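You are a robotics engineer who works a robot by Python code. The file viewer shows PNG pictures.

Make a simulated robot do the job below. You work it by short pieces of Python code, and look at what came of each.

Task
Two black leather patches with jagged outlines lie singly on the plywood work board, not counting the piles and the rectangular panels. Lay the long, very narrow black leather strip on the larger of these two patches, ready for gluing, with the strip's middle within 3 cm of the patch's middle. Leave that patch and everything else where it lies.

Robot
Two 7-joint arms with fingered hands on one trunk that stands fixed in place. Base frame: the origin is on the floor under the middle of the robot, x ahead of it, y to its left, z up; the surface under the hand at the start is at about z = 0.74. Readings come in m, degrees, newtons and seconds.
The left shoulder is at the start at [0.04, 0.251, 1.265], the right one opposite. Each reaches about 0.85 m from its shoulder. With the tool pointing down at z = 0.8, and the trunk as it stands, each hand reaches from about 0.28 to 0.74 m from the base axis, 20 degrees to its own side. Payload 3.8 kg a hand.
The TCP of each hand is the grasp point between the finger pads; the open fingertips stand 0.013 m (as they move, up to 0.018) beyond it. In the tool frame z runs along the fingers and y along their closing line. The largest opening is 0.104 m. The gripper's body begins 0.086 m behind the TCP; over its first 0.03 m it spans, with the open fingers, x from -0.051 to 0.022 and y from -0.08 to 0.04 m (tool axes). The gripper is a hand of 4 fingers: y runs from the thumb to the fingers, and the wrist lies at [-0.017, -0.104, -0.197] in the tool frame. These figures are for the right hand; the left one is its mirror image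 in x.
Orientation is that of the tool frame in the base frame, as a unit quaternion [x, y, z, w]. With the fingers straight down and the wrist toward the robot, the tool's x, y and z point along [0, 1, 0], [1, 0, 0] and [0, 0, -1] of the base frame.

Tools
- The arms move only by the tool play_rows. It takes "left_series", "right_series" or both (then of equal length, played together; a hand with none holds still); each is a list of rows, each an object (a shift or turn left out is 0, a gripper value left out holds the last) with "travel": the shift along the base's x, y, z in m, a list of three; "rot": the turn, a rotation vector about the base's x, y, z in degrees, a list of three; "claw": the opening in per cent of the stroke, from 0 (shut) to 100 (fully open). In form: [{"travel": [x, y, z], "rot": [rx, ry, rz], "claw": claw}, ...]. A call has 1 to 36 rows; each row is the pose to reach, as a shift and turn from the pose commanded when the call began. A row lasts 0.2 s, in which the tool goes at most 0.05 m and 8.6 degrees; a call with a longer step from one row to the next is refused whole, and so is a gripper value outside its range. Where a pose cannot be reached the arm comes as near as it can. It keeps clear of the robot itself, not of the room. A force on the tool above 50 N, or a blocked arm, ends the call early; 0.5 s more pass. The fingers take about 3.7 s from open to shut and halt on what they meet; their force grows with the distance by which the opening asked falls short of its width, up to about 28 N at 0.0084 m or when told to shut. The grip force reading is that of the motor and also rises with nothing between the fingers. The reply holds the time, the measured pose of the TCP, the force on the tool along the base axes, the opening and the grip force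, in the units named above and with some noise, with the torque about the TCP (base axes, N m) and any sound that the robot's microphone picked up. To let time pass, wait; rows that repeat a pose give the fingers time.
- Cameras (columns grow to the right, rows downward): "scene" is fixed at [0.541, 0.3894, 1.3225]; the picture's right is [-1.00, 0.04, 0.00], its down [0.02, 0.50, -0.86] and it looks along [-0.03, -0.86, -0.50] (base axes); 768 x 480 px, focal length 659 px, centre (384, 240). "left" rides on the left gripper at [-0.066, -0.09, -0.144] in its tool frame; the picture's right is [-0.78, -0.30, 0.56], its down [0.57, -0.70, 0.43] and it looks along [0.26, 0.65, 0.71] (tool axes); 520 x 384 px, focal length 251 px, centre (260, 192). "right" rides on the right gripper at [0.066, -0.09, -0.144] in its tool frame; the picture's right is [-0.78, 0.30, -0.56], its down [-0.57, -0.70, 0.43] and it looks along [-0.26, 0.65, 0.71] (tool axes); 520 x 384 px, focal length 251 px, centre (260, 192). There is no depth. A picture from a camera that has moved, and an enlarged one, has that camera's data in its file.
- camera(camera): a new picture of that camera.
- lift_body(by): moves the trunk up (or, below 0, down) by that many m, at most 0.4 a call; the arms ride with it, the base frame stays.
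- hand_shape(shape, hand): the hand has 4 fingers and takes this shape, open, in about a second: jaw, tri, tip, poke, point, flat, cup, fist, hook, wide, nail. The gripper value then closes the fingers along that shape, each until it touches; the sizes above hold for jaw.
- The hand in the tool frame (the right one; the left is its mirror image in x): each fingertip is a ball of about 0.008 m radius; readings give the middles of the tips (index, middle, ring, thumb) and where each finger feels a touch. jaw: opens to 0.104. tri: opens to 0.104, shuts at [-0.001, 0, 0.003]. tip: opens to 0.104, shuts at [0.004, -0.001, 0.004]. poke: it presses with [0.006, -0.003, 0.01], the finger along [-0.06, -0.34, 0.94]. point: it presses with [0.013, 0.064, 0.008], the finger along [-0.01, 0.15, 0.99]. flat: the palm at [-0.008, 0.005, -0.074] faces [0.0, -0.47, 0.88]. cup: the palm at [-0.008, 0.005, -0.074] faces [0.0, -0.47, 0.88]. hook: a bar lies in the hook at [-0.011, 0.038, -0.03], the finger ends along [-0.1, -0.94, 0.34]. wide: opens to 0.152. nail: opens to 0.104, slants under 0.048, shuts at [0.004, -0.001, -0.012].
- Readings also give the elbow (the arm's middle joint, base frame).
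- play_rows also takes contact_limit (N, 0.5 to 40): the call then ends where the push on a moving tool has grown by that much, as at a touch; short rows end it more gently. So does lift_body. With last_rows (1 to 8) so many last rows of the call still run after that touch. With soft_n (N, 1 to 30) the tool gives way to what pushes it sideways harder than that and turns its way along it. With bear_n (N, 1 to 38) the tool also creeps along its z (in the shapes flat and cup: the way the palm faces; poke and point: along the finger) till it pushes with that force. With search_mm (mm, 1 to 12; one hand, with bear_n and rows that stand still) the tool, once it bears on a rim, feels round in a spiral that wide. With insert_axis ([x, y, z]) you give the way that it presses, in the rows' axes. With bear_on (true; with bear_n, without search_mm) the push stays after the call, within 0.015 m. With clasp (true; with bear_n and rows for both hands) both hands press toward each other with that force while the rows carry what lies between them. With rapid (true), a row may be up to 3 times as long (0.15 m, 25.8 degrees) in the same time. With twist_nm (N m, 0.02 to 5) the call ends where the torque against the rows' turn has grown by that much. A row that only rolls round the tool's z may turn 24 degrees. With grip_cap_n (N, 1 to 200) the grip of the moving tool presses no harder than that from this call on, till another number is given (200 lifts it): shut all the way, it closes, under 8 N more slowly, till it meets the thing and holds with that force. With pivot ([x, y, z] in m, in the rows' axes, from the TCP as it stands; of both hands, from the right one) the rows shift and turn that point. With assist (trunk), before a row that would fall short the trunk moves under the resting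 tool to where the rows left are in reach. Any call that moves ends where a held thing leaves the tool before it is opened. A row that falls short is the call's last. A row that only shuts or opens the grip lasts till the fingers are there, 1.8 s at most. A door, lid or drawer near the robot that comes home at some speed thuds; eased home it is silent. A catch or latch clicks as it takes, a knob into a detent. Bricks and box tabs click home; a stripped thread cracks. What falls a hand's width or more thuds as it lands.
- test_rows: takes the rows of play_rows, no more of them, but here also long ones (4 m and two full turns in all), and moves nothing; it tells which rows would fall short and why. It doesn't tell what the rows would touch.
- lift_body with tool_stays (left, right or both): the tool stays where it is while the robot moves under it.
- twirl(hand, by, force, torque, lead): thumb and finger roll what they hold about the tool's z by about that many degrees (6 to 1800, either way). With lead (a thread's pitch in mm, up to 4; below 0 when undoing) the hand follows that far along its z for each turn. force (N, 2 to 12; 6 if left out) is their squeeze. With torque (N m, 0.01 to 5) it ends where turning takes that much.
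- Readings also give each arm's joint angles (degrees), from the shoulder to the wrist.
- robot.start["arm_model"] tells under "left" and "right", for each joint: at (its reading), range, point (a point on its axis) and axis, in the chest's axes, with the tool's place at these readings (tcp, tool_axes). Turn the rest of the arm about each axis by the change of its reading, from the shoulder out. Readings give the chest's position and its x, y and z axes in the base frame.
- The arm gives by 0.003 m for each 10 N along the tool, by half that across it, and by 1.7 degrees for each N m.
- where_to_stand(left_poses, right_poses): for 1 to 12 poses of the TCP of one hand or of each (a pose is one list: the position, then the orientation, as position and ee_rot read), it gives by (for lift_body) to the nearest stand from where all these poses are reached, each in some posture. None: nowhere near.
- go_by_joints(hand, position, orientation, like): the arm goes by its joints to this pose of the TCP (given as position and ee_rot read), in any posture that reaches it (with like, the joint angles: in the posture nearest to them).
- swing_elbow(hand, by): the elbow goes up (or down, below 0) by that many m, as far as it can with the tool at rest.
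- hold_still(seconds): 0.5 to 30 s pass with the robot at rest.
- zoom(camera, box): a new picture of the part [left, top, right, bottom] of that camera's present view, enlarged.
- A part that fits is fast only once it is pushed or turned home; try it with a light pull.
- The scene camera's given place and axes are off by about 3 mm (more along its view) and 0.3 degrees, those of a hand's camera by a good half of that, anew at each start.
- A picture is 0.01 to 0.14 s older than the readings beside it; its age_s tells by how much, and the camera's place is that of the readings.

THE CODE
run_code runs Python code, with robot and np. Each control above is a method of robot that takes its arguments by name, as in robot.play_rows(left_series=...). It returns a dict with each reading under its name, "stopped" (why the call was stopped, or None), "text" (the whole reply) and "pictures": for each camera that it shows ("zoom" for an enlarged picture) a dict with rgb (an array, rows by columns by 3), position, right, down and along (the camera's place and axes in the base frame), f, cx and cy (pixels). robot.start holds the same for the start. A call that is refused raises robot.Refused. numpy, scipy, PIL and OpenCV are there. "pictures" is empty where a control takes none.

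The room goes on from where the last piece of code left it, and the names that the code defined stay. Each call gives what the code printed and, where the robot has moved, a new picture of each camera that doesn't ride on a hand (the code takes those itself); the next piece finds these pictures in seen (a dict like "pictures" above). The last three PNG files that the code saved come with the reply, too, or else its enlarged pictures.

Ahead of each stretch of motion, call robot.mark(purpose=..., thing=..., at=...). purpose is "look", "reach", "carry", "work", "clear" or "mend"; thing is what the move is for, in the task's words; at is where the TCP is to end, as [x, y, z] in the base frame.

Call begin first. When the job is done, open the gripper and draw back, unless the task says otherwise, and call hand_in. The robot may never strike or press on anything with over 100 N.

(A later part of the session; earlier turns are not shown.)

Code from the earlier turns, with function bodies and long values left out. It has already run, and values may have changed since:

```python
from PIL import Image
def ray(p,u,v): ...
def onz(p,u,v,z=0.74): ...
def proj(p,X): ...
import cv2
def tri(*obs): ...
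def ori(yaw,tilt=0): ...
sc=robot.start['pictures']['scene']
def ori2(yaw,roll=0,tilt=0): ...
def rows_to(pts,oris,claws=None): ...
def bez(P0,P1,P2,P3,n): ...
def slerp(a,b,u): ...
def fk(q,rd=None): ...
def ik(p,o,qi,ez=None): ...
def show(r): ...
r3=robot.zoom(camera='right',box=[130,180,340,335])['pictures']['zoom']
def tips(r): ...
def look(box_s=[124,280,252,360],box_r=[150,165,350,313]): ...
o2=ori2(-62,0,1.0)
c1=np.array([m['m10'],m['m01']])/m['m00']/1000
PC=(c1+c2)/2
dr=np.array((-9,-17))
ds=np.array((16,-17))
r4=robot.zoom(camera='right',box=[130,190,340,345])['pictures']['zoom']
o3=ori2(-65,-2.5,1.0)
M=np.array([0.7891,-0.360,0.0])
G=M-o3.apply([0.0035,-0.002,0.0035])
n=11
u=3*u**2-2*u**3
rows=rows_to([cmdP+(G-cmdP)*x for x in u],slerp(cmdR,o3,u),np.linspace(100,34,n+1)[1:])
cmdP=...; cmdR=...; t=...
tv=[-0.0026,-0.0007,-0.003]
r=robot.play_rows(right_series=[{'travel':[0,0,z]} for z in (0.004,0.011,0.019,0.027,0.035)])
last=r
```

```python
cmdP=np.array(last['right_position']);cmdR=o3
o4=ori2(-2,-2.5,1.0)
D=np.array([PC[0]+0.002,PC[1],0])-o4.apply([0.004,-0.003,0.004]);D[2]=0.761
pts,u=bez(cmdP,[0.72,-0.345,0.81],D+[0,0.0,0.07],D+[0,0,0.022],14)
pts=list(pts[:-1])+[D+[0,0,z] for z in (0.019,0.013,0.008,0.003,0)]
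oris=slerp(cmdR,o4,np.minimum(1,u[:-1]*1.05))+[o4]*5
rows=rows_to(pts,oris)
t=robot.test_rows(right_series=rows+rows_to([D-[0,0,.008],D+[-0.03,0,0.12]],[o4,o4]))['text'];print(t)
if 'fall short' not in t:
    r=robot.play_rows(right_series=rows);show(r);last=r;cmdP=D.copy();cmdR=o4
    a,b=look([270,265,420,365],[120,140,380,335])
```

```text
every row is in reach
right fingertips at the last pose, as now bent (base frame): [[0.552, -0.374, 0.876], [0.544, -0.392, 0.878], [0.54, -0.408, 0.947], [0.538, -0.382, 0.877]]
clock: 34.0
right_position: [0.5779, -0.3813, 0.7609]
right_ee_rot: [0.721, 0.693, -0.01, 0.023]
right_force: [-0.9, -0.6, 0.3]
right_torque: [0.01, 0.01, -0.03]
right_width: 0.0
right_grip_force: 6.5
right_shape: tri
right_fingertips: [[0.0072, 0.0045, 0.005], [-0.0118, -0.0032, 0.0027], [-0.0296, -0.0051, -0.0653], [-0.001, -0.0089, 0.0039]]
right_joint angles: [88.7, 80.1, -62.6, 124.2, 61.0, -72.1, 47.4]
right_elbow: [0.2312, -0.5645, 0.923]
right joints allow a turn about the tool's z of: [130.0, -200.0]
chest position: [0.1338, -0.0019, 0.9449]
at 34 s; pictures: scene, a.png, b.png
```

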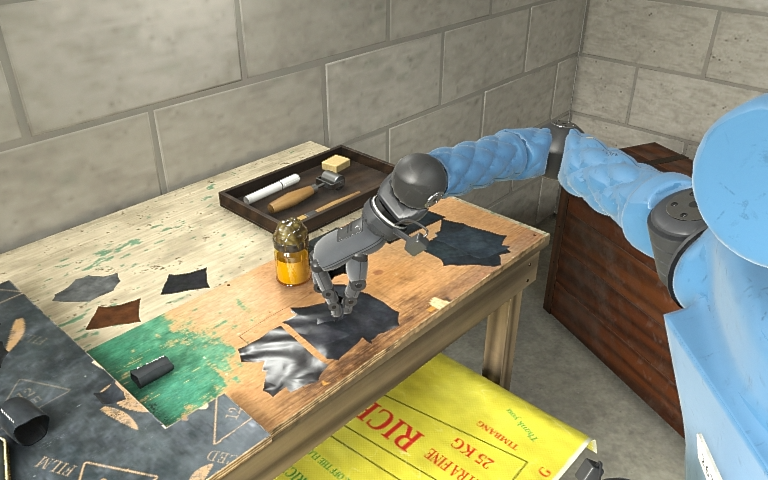

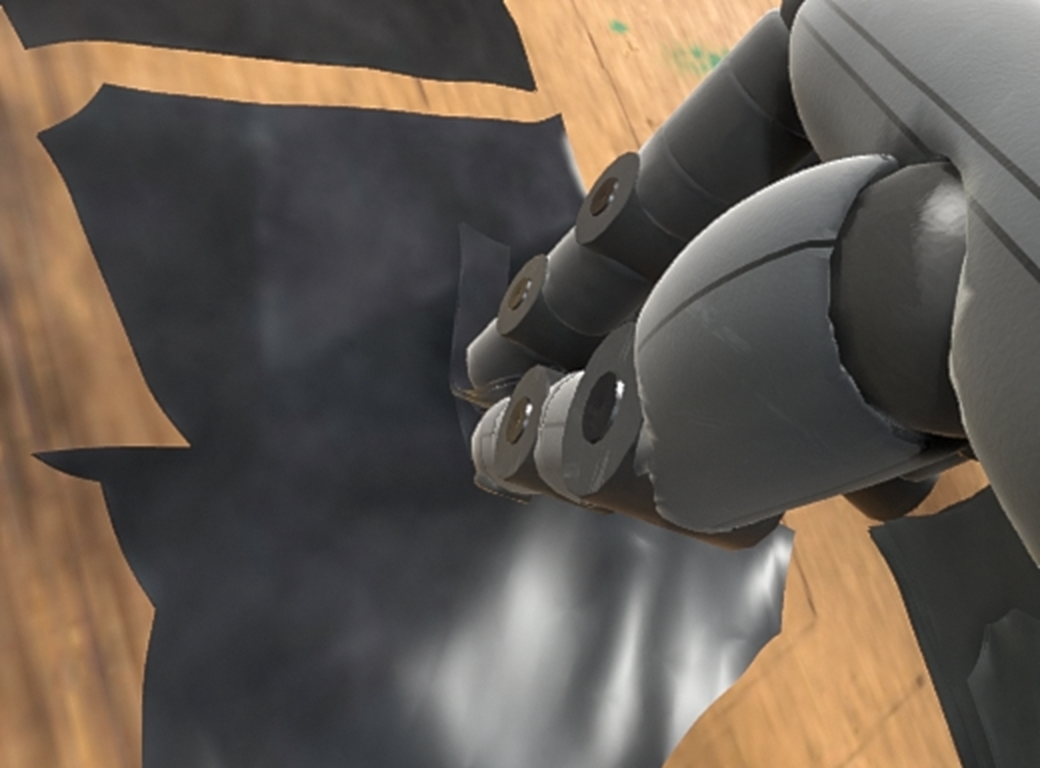

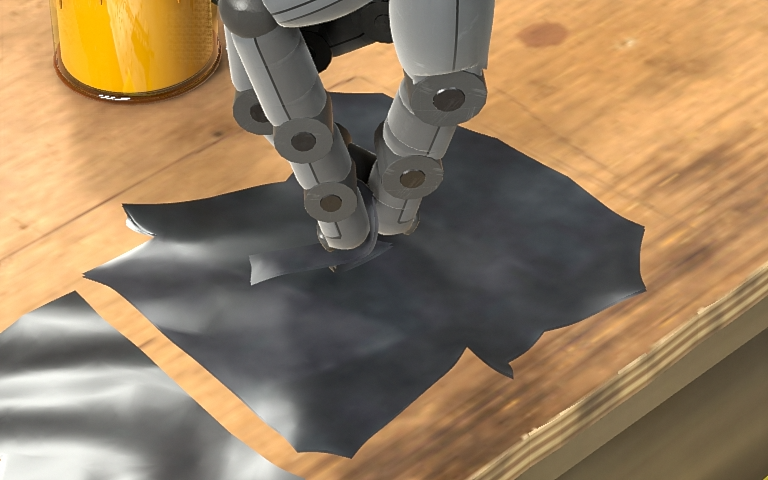

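```python
def bright(rgb,lo=15,hi=120,k=2):
    im=cv2.resize(rgb,None,fx=k,fy=k,interpolation=cv2.INTER_CUBIC).astype(float)
    return (np.clip((im-lo)/(hi-lo),0,1)*255).astype(np.uint8)
def look2(bs=[278,280,406,360],br=[175,180,325,290]):
    a=robot.zoom(camera='right',box=br)['pictures']['zoom'];b=robot.zoom(camera='scene',box=bs)['pictures']['zoom']
    Image.fromarray(bright(a['rgb'])).save('a.png');Image.fromarray(bright(b['rgb'])).save('b.png');return a,b
a,b=look2()
```

```text
at 34 s; pictures: a.png, b.png
```

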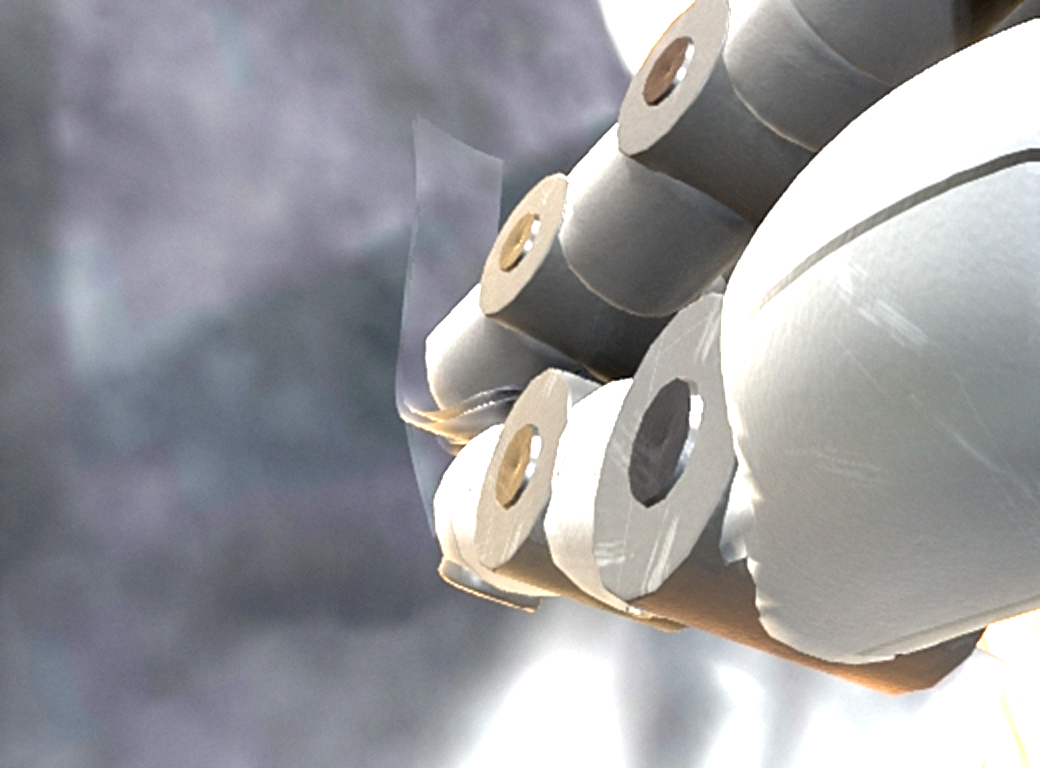

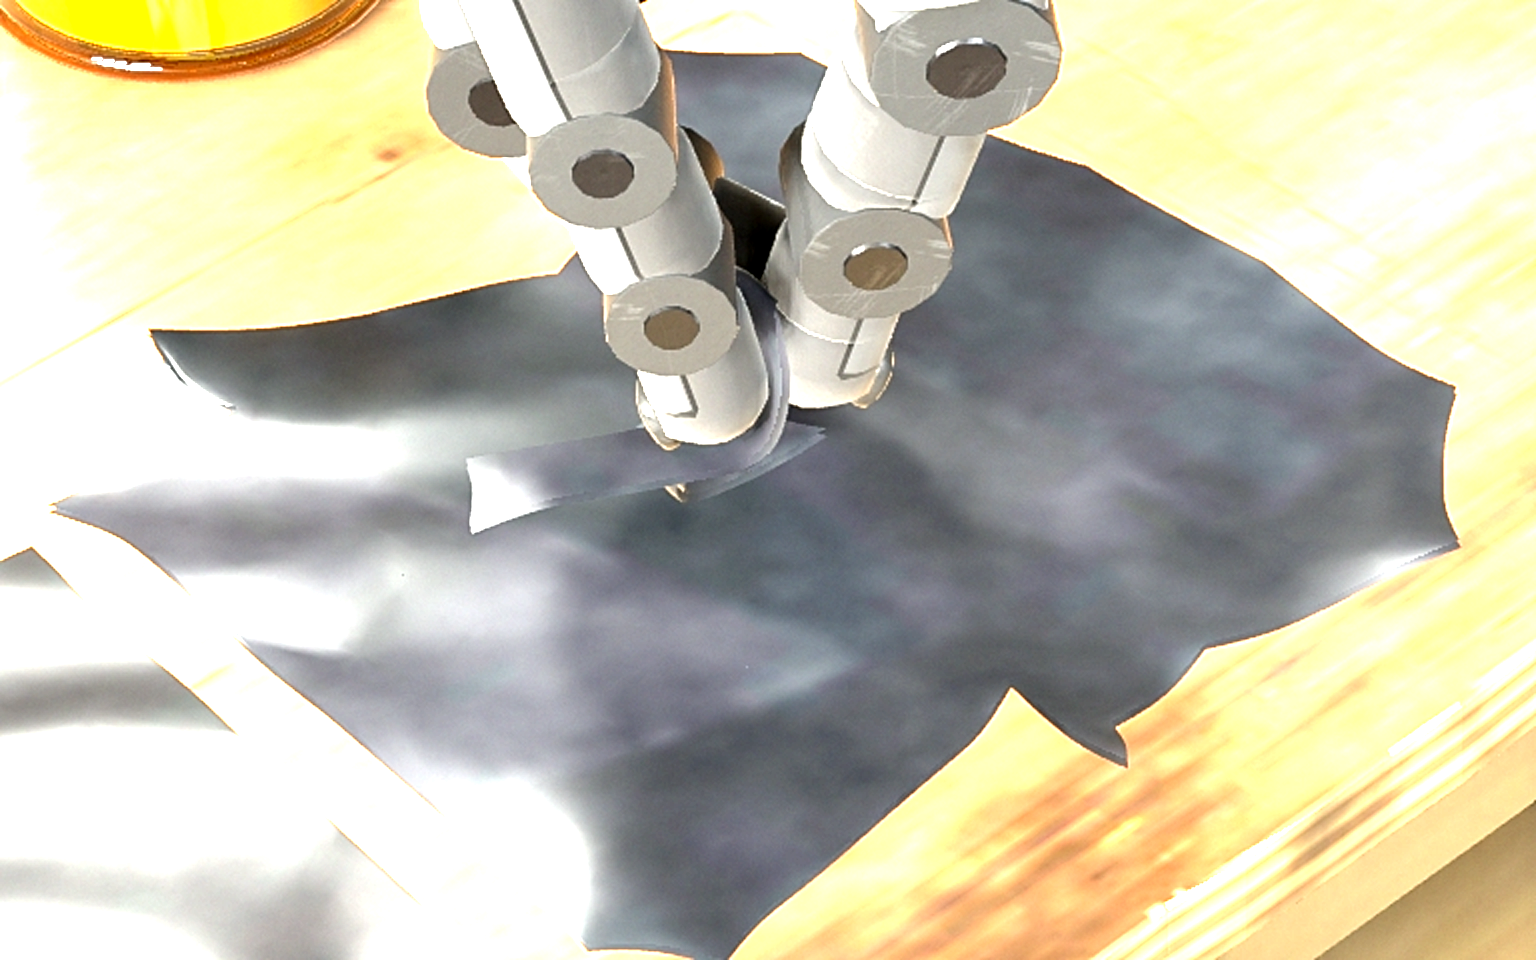

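```python
E=D+[-0.03,0,0.033]
robot.mark(purpose='mend',thing='long, very narrow black leather strip',at=E.tolist())
pts=[D+v for v in ([0,0,0.005],[0,0,0.014],[-0.003,0,0.024],[-0.011,0,0.031],[-0.022,0,0.033],[-0.03,0,0.033])]
r=robot.play_rows(right_series=rows_to(pts,[o4]*6));show(r);last=r;cmdP=E.copy()
a,b=look2([290,270,418,350],[160,180,320,298])
```

```text
clock: 35.5
right_position: [0.5469, -0.3809, 0.7945]
right_ee_rot: [0.721, 0.693, -0.01, 0.024]
right_force: [0.2, 0.0, -0.2]
right_torque: [0.01, 0.0, -0.01]
right_width: 0.0
right_grip_force: 6.0
right_shape: tri
right_fingertips: [[0.0072, 0.0045, 0.005], [-0.0118, -0.0032, 0.0027], [-0.0296, -0.0051, -0.0653], [-0.001, -0.0089, 0.0039]]
right_joint angles: [91.1, 84.3, -59.0, 129.5, 66.3, -75.8, 47.5]
right_elbow: [0.2102, -0.5674, 0.9309]
right joints allow a turn about the tool's z of: [130.0, -210.0]
chest position: [0.1336, -0.0018, 0.945]
at 36 s; pictures: scene, a.png, b.png
```

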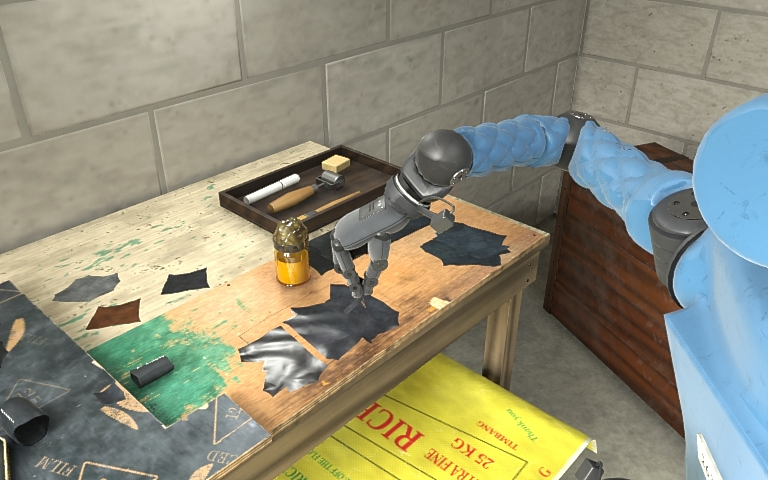

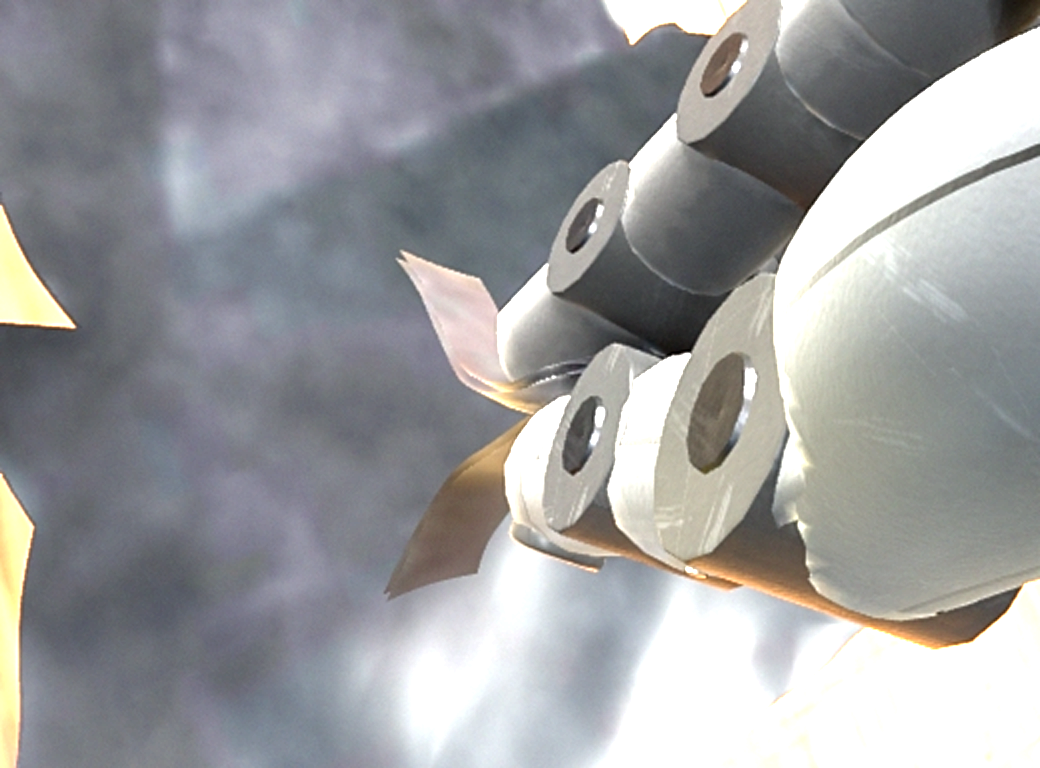

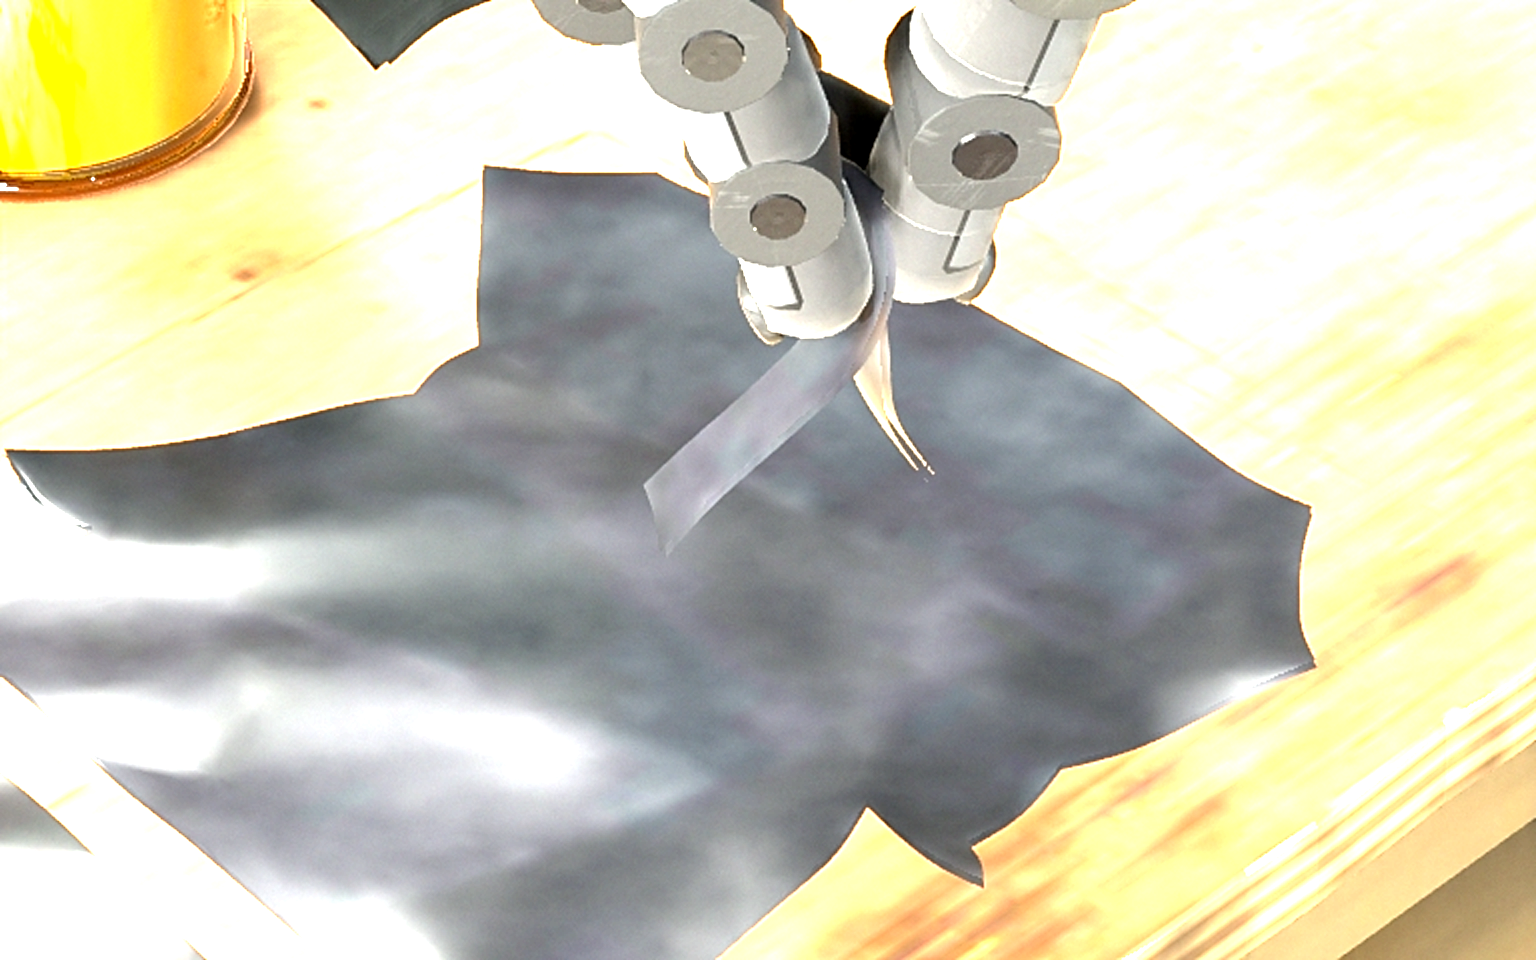

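```python
print(tips(last))
dr2=dr*a['f']/r3['f']
for nme,pa,pb in [('idx end near',(399,254),(667,556)),('idx end far',(480,278),(643,485)),('thumb end near',(386,599),(930,478)),('thumb end far',(477,573),(895,415)),('thumb bend',(455,470),(853,378))]:
    X,e=tri((a,(np.array(pa)-dr2)/2),(b,(np.array(pb)-ds)/2));print(nme,X.round(4),e,(X-np.array(last['right_position'])).round(4))
for t in tips(last): print(proj(b,t)*2,proj(a,t)*2)
```

```text
[[ 0.55177801 -0.374132    0.78925699]
 [ 0.53804211 -0.38173908  0.7904684 ]]
idx end near [ 0.5696 -0.3643  0.7548] [0.0001, 0.0001] [ 0.0227  0.0166 -0.0397]
idx end far [ 0.5724 -0.3755  0.7567] [0.0002, 0.0002] [ 0.0255  0.0054 -0.0378]
thumb end near [ 0.5355 -0.3852  0.7473] [0.0035, 0.0035] [-0.0114 -0.0043 -0.0472]
thumb end far [ 0.5407 -0.3929  0.752 ] [0.0021, 0.0021] [-0.0062 -0.012  -0.0425]
thumb bend [ 0.5449 -0.3794  0.7664] [0.0032, 0.0032] [-0.002   0.0015 -0.0281]
[795.75420933 281.24130157] [580.14375531 348.93334868]
[911.94921089 233.30794019] [605.67404309 487.94919804]
at 36 s; pictures: none, as the robot has not moved
```

```python
B=E+[-0.005,-0.008,0];ud=np.array([np.cos(np.radians(15)),np.sin(np.radians(15)),0])
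prof=[(0,0.787),(0,0.780),(0.002,0.774),(0.007,0.769),(0.014,0.765),(0.022,0.763),(0.029,0.7615),(0.035,0.7605),(0.038,0.760)]
pts=[E+[-0.003,-0.004,-0.002]]+[np.r_[(B+ud*s)[:2],z] for s,z in prof]
robot.mark(purpose='carry',thing='long, very narrow black leather strip',at=pts[-1].tolist())
r=robot.play_rows(right_series=rows_to(pts,[o4]*len(pts)));show(r);last=r;cmdP=pts[-1].copy()
a,b=look2([278,280,406,360],[160,180,320,298])
```

```text
clock: 37.8
right_position: [0.5782, -0.3787, 0.7604]
right_ee_rot: [0.72, 0.693, -0.01, 0.023]
right_force: [-1.1, -0.2, 0.5]
right_torque: [0.0, 0.01, 0.0]
right_width: 0.0
right_grip_force: 6.3
right_shape: tri
right_fingertips: [[0.0072, 0.0045, 0.005], [-0.0118, -0.0032, 0.0027], [-0.0296, -0.0051, -0.0653], [-0.001, -0.0089, 0.0039]]
right_joint angles: [92.7, 80.1, -66.8, 124.2, 61.1, -71.7, 48.1]
right_elbow: [0.2269, -0.5647, 0.9243]
right joints allow a turn about the tool's z of: [130.0, -200.0]
chest position: [0.1337, -0.0007, 0.9445]
at 38 s; pictures: scene, a.png, b.png
```

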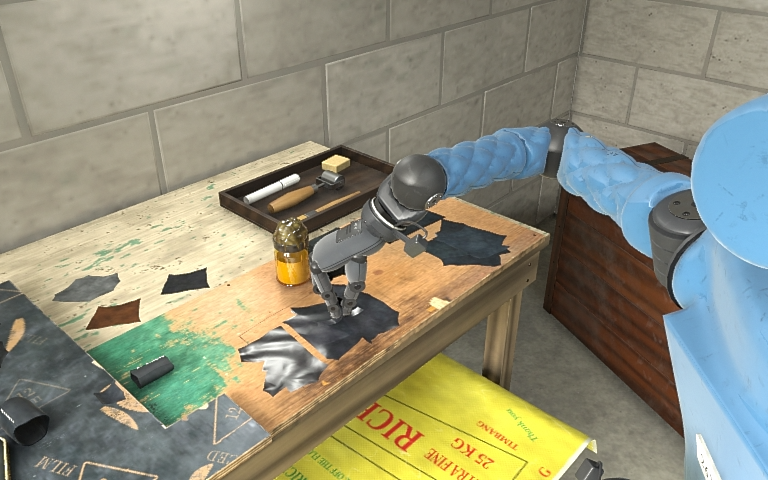

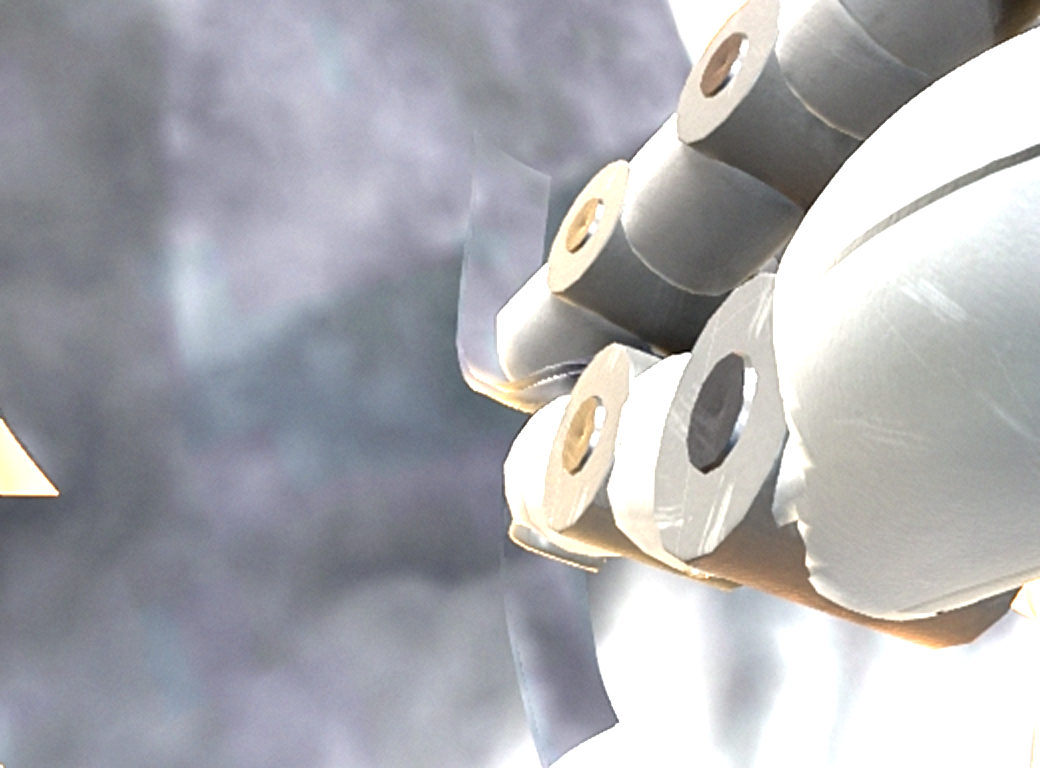

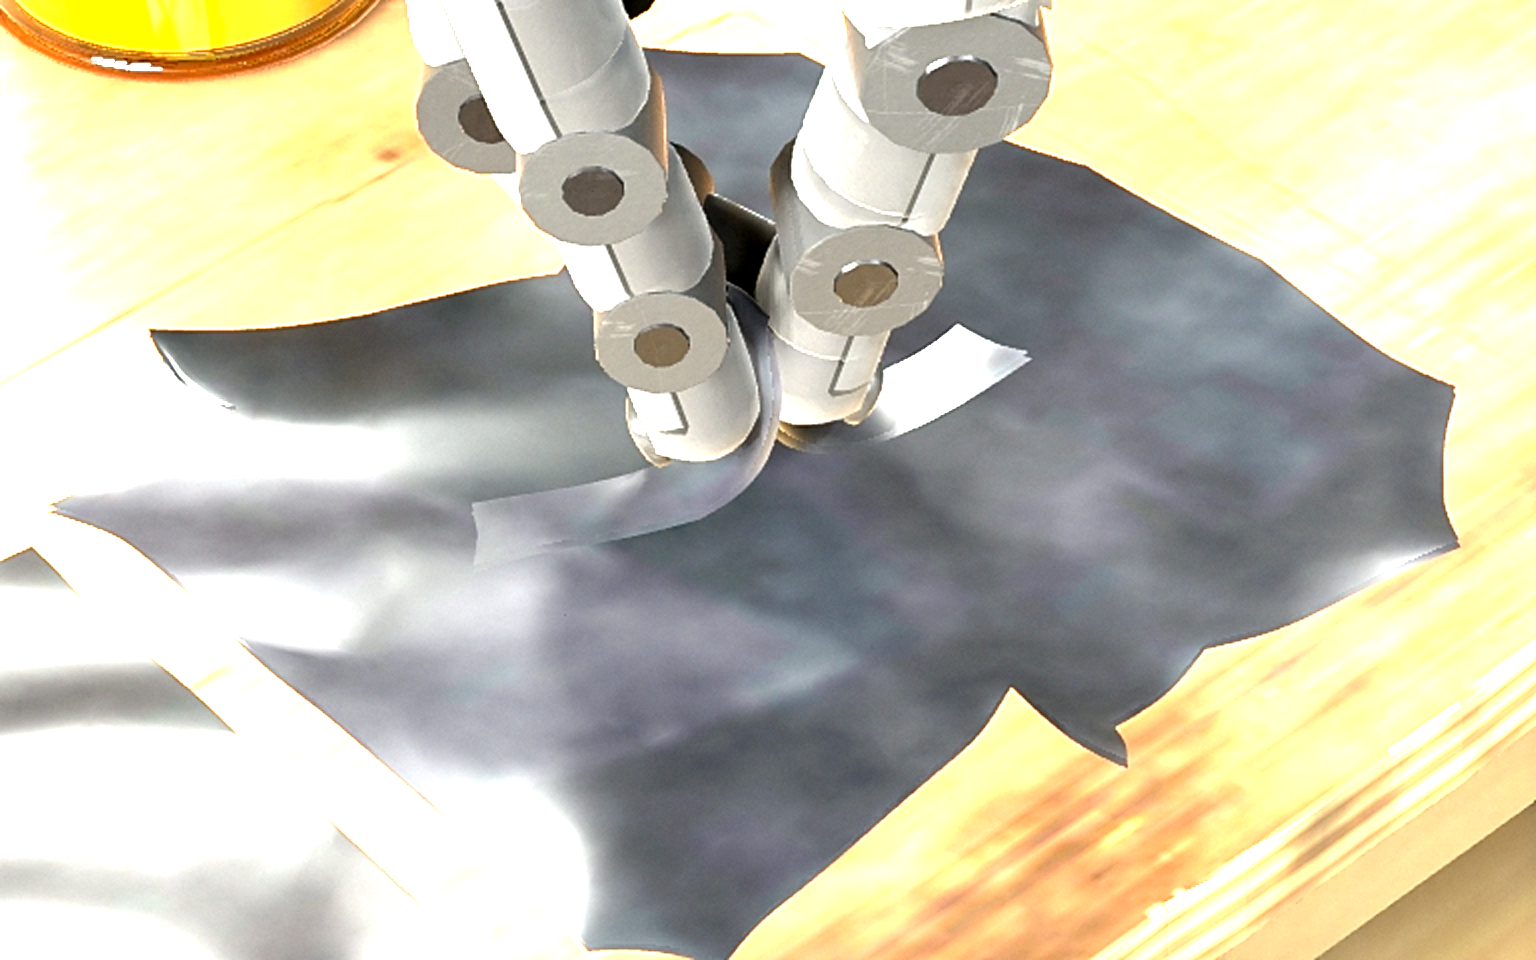

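```python
robot.mark(purpose='carry',thing='long, very narrow black leather strip',at=[cmdP[0],cmdP[1],0.756])
tv=[0,0,-0.002]
r=robot.play_rows(right_series=[{'travel':tv}]*3+[{'travel':tv,'claw':c} for c in (12,24,36,44)],bear_n=2);show(r);last=r
a,b=look2([278,280,406,360],[140,165,340,313])
```

```text
clock: 41.3
right_position: [0.5786, -0.3796, 0.7546]
right_ee_rot: [0.72, 0.693, -0.01, 0.023]
right_force: [1.1, 0.3, 3.1]
right_mean force: [0.26, 0.05, 0.64]
right_torque: [-0.01, 0.09, -0.03]
right_width: 0.0481
right_grip_force: 0.3
right_shape: tri
right_fingertips: [[0.0104, 0.0323, 0.0038], [-0.0111, 0.0308, 0.0046], [-0.0306, -0.007, -0.055], [0.0005, -0.034, 0.0025]]
right_joint angles: [91.8, 80.0, -67.0, 124.1, 60.3, -70.9, 48.4]
right_elbow: [0.23, -0.563, 0.9223]
right joints allow a turn about the tool's z of: [140.0, -200.0]
chest position: [0.1336, -0.0005, 0.9445]
at 41 s; pictures: scene, a.png, b.png
```

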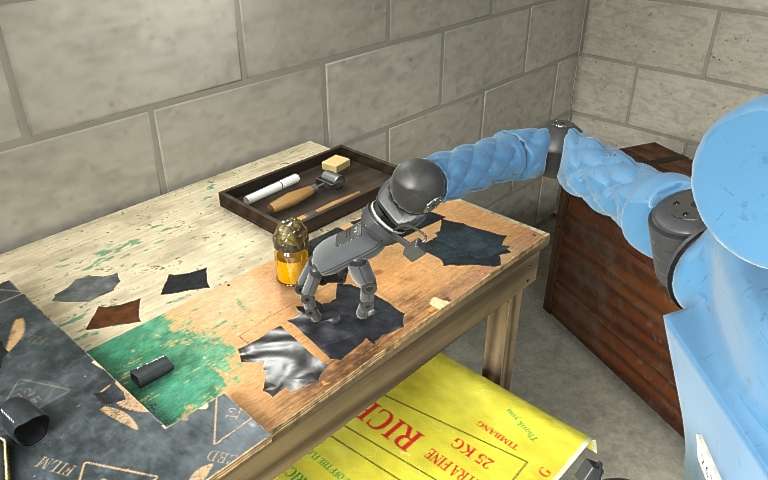

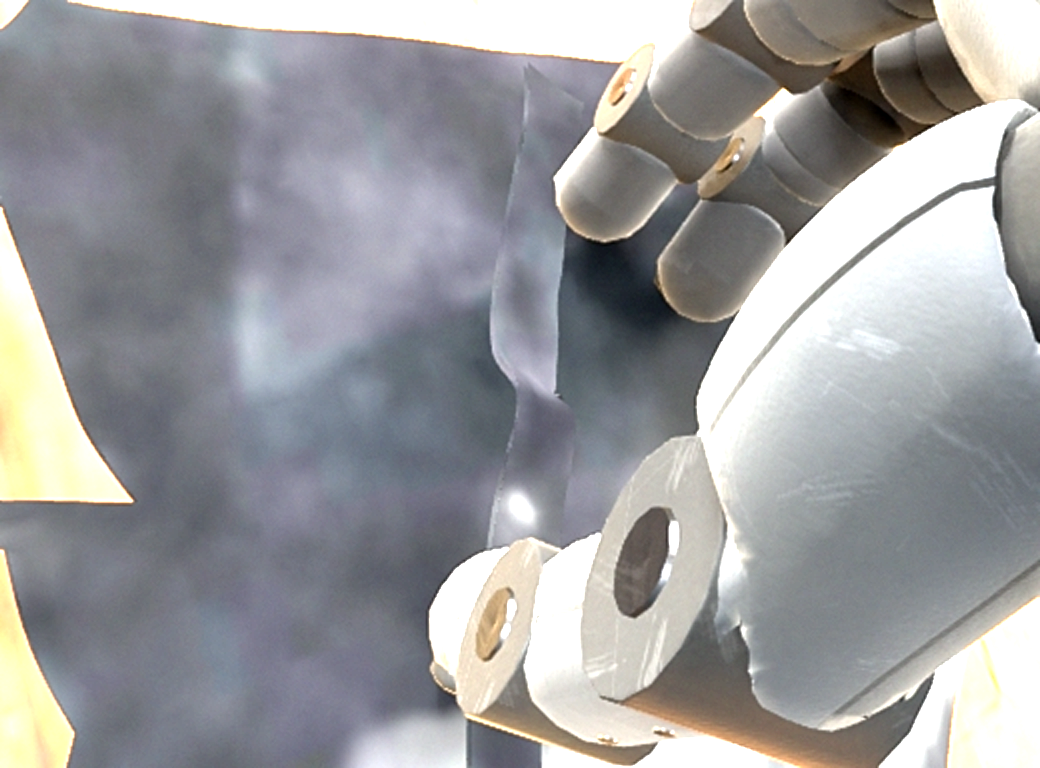

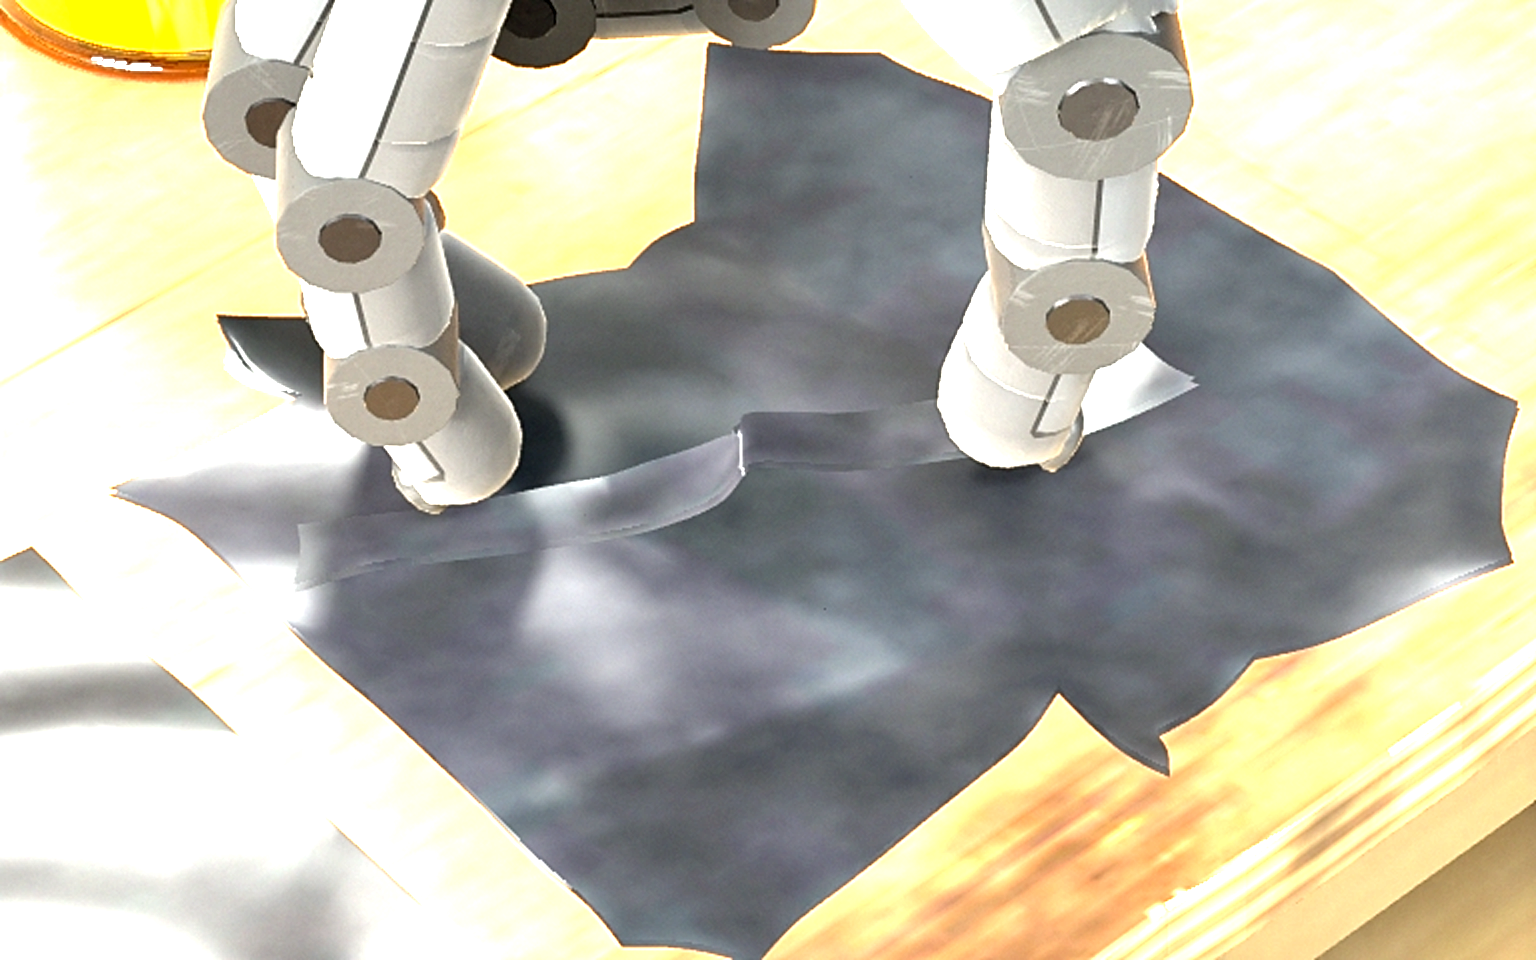

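```python
dr2=dr*a['f']/r3['f']
for nme,pa,pb in [('crease near',(517,385),(742,474)),('crease far',(560,397),(740,425)),('end near',(526,65),(297,588)),('end far',(583,103),(299,525))]:
    X,e=tri((a,(np.array(pa)-dr2)/2),(b,(np.array(pb)-ds)/2));print(nme,X.round(4),e)
cmdP=np.array(last['right_position'])
F=cmdP+[-0.09,-0.02,0.14]
pts,u=bez(cmdP,cmdP+[0,0,0.07],F+[0.05,0.01,-0.03],F,10)
rows=rows_to(pts,[o4]*10,[44,44,48,54,60,66,72,78,84,90])
t=robot.test_rows(right_series=rows)['text'];print(t)
if 'fall short' not in t:
    robot.mark(purpose='clear',thing='long, very narrow black leather strip',at=F.tolist())
    r=robot.play_rows(right_series=rows);show(r);last=r
    a,b=look2([278,280,406,360],[90,110,310,275])
    c=robot.zoom(camera='scene',box=[210,250,430,410])['pictures']['zoom'];Image.fromarray(c['rgb']).save('c.png')
```

```text
crease near [ 0.5781 -0.3727  0.7426] [0.0004, 0.0004]
crease far [ 0.5783 -0.3781  0.7458] [0.0004, 0.0004]
end near [ 0.6303 -0.3558  0.7402] [0.0003, 0.0003]
end far [ 0.6309 -0.3675  0.7404] [0.0004, 0.0004]
every row is in reach
right fingertips at the last pose, as now bent (base frame): [[0.521, -0.39, 0.89], [0.519, -0.411, 0.89], [0.48, -0.426, 0.95], [0.455, -0.398, 0.89]]
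clock: 43.9
right_position: [0.488, -0.3979, 0.8945]
right_ee_rot: [0.721, 0.693, -0.009, 0.024]
right_force: [1.0, 0.5, -0.5]
right_torque: [0.01, 0.04, -0.02]
right_width: 0.091
right_grip_force: 0.1
right_shape: tri
right_fingertips: [[0.0125, 0.0546, 0.004], [-0.0116, 0.054, 0.0036], [-0.0302, -0.0069, -0.0536], [0.0002, -0.0557, 0.0017]]
right_joint angles: [105.3, 89.9, -50.9, 130.9, 84.5, -89.1, 41.1]
right_elbow: [0.1755, -0.5744, 0.956]
right joints allow a turn about the tool's z of: [40.0, -200.0]
chest position: [0.1334, -0.0007, 0.9445]
at 44 s; pictures: scene, a.png, b.png, c.png
```

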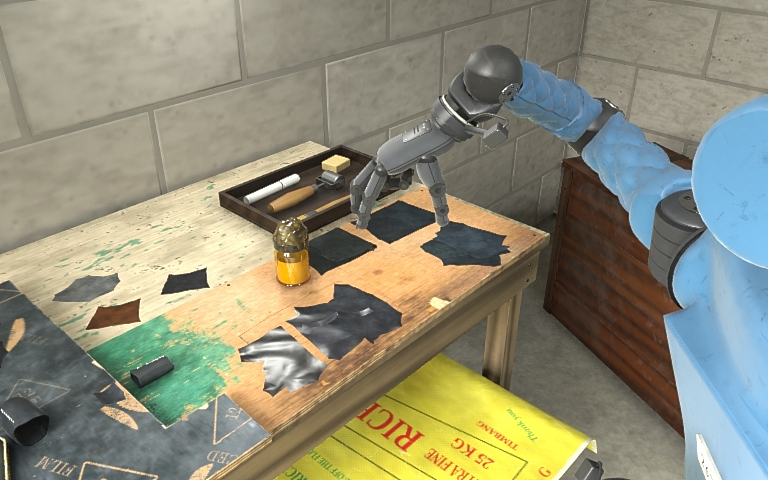

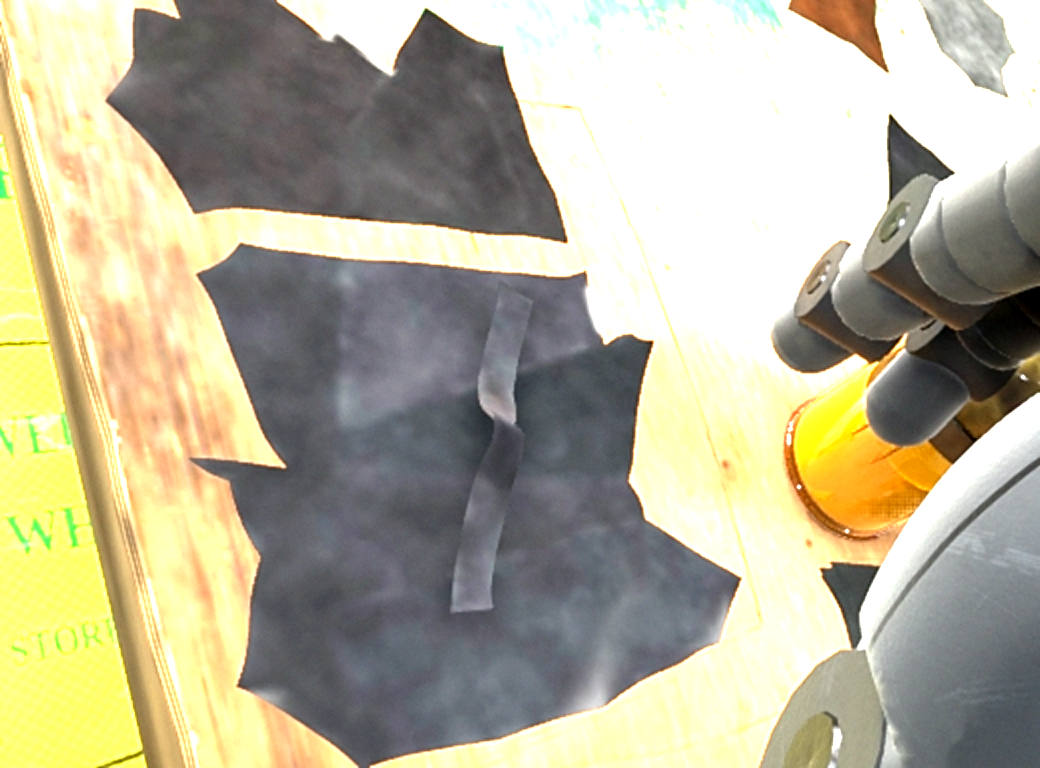

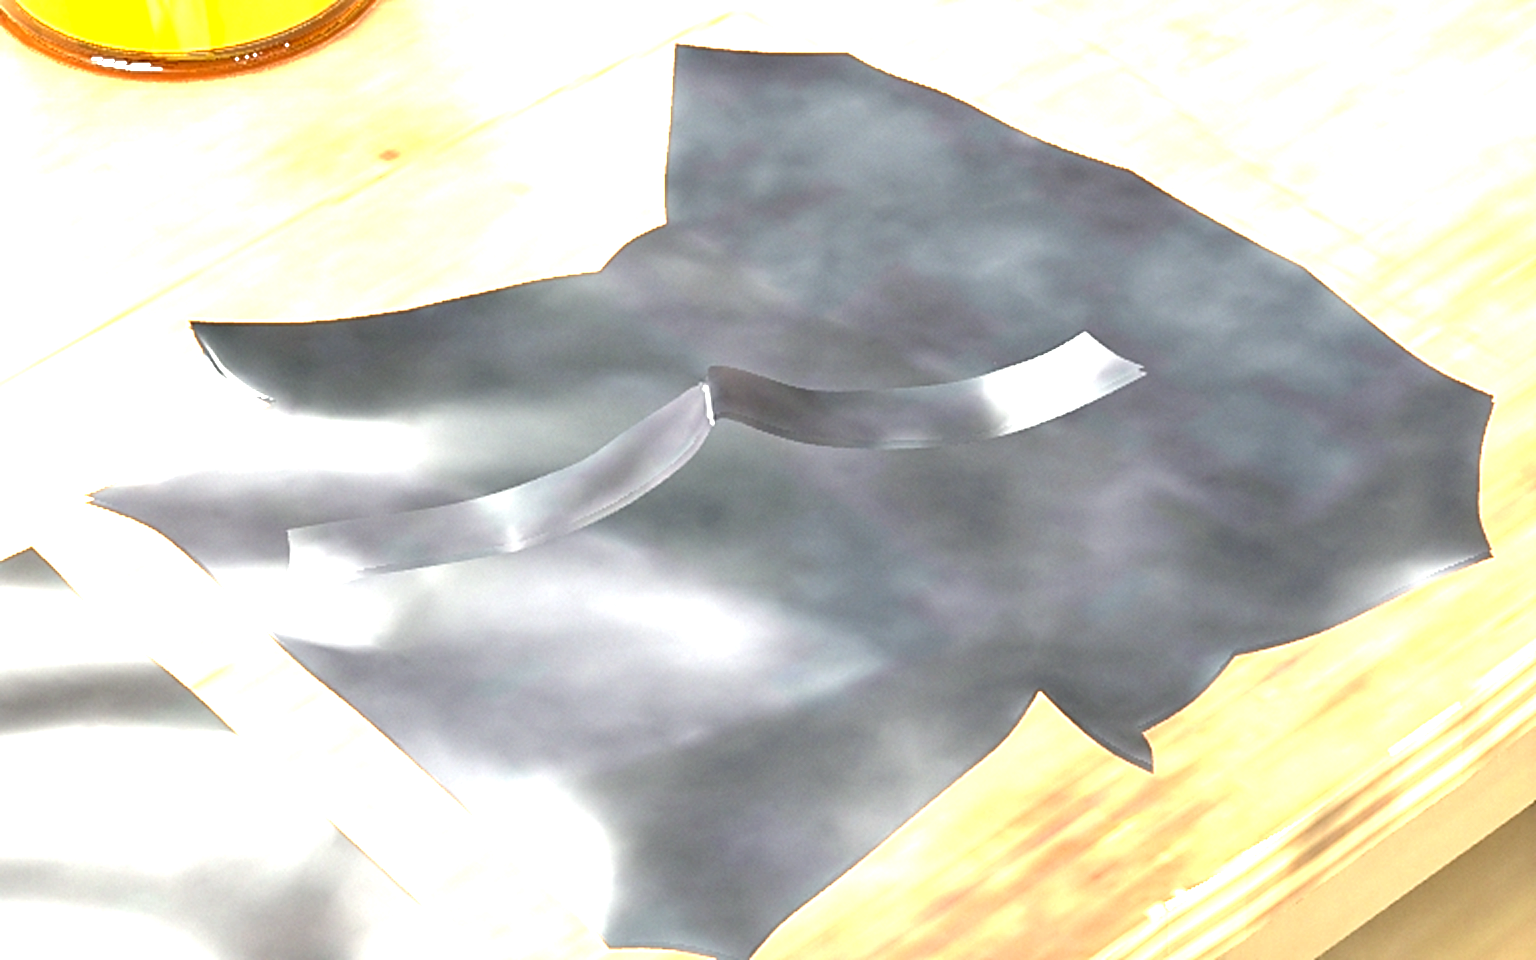

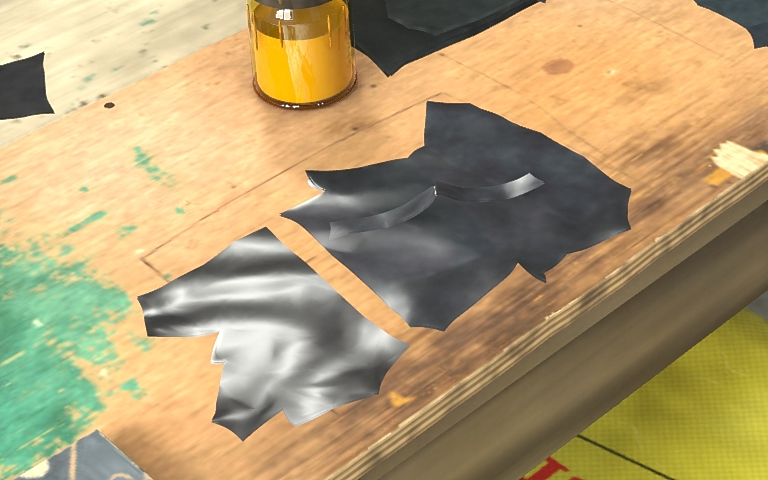

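```python
Q=[]
for nme,pa,pb in [('crease near',(494,420),(711,425)),('crease far',(516,424),(710,370)),('end1 near',(501,282),(290,592)),('end1 far',(533,301),(288,530)),('end2 near',(450,613),(1145,371)),('end2 far',(493,609),(1086,332)),('flat1',(480,375),(512,552)),('patch c',(584,273),(87,498)),('patch d',(239,686),(1491,554)),('patch e',(286,468),(1040,690))]:
    X,e=tri((a,np.array(pa)/2),(b,np.array(pb)/2));Q.append(X);print(nme,X.round(4),e)
poly=[(87,498),(272,402),(191,322),(400,312),(600,272),(667,224),(677,45),(848,54),(1130,171),(1303,268),(1492,398),(1491,554),(1235,655),(1153,772),(1040,690),(748,960),(606,945),(275,635)]
Wn=np.array([onz(b,u/2,v/2,0.7435) for u,v in poly])[:,:2].astype(np.float32)
m=cv2.moments(Wn*1000);cn=np.array([m['m10'],m['m01']])/m['m00']/1000
sm=np.mean(Q[2:6],0)[:2]
print('patch middle',cn,'moved',np.linalg.norm(cn-c1),'strip middle',sm,'off by',np.linalg.norm(sm-cn))
now=robot.camera(camera='scene')['pictures']['scene']
df=np.abs(now['rgb'].astype(int)-sc['rgb'].astype(int)).max(2)
Image.fromarray(np.clip(df*3,0,255).astype(np.uint8)).save('d.png')
```

```text
crease near [ 0.5793 -0.369   0.7552] [0.0005, 0.0005]
crease far [ 0.5793 -0.3741  0.7595] [0.0005, 0.0005]
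end1 near [ 0.6285 -0.3518  0.7451] [0.0005, 0.0005]
end1 far [ 0.6294 -0.3629  0.7456] [0.0006, 0.0006]
end2 near [ 0.5273 -0.3846  0.7502] [0.0005, 0.0005]
end2 far [ 0.5344 -0.3942  0.7493] [0.0004, 0.0004]
flat1 [ 0.6016 -0.3624  0.7403] [0.0026, 0.0026]
patch c [ 0.6539 -0.3728  0.7429] [0.0011, 0.0011]
patch d [ 0.488  -0.3505  0.7481] [0.0001, 0.0001]
patch e [ 0.5409 -0.3321  0.744 ] [0.0002, 0.0002]
patch middle [ 0.56676912 -0.37661801] moved 0.00476368242856996 strip middle [ 0.579896   -0.37333939] off by 0.013530127639537669
at 44 s; pictures: d.png
```

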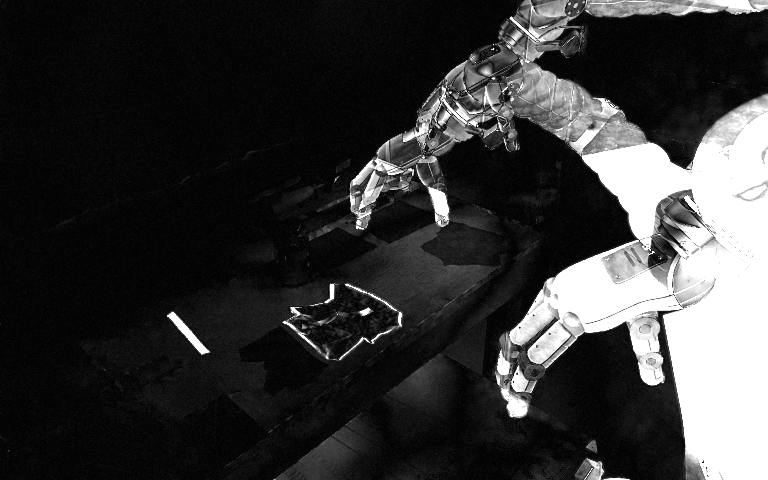

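Request:
hand_in()

```text
Handed in.
```

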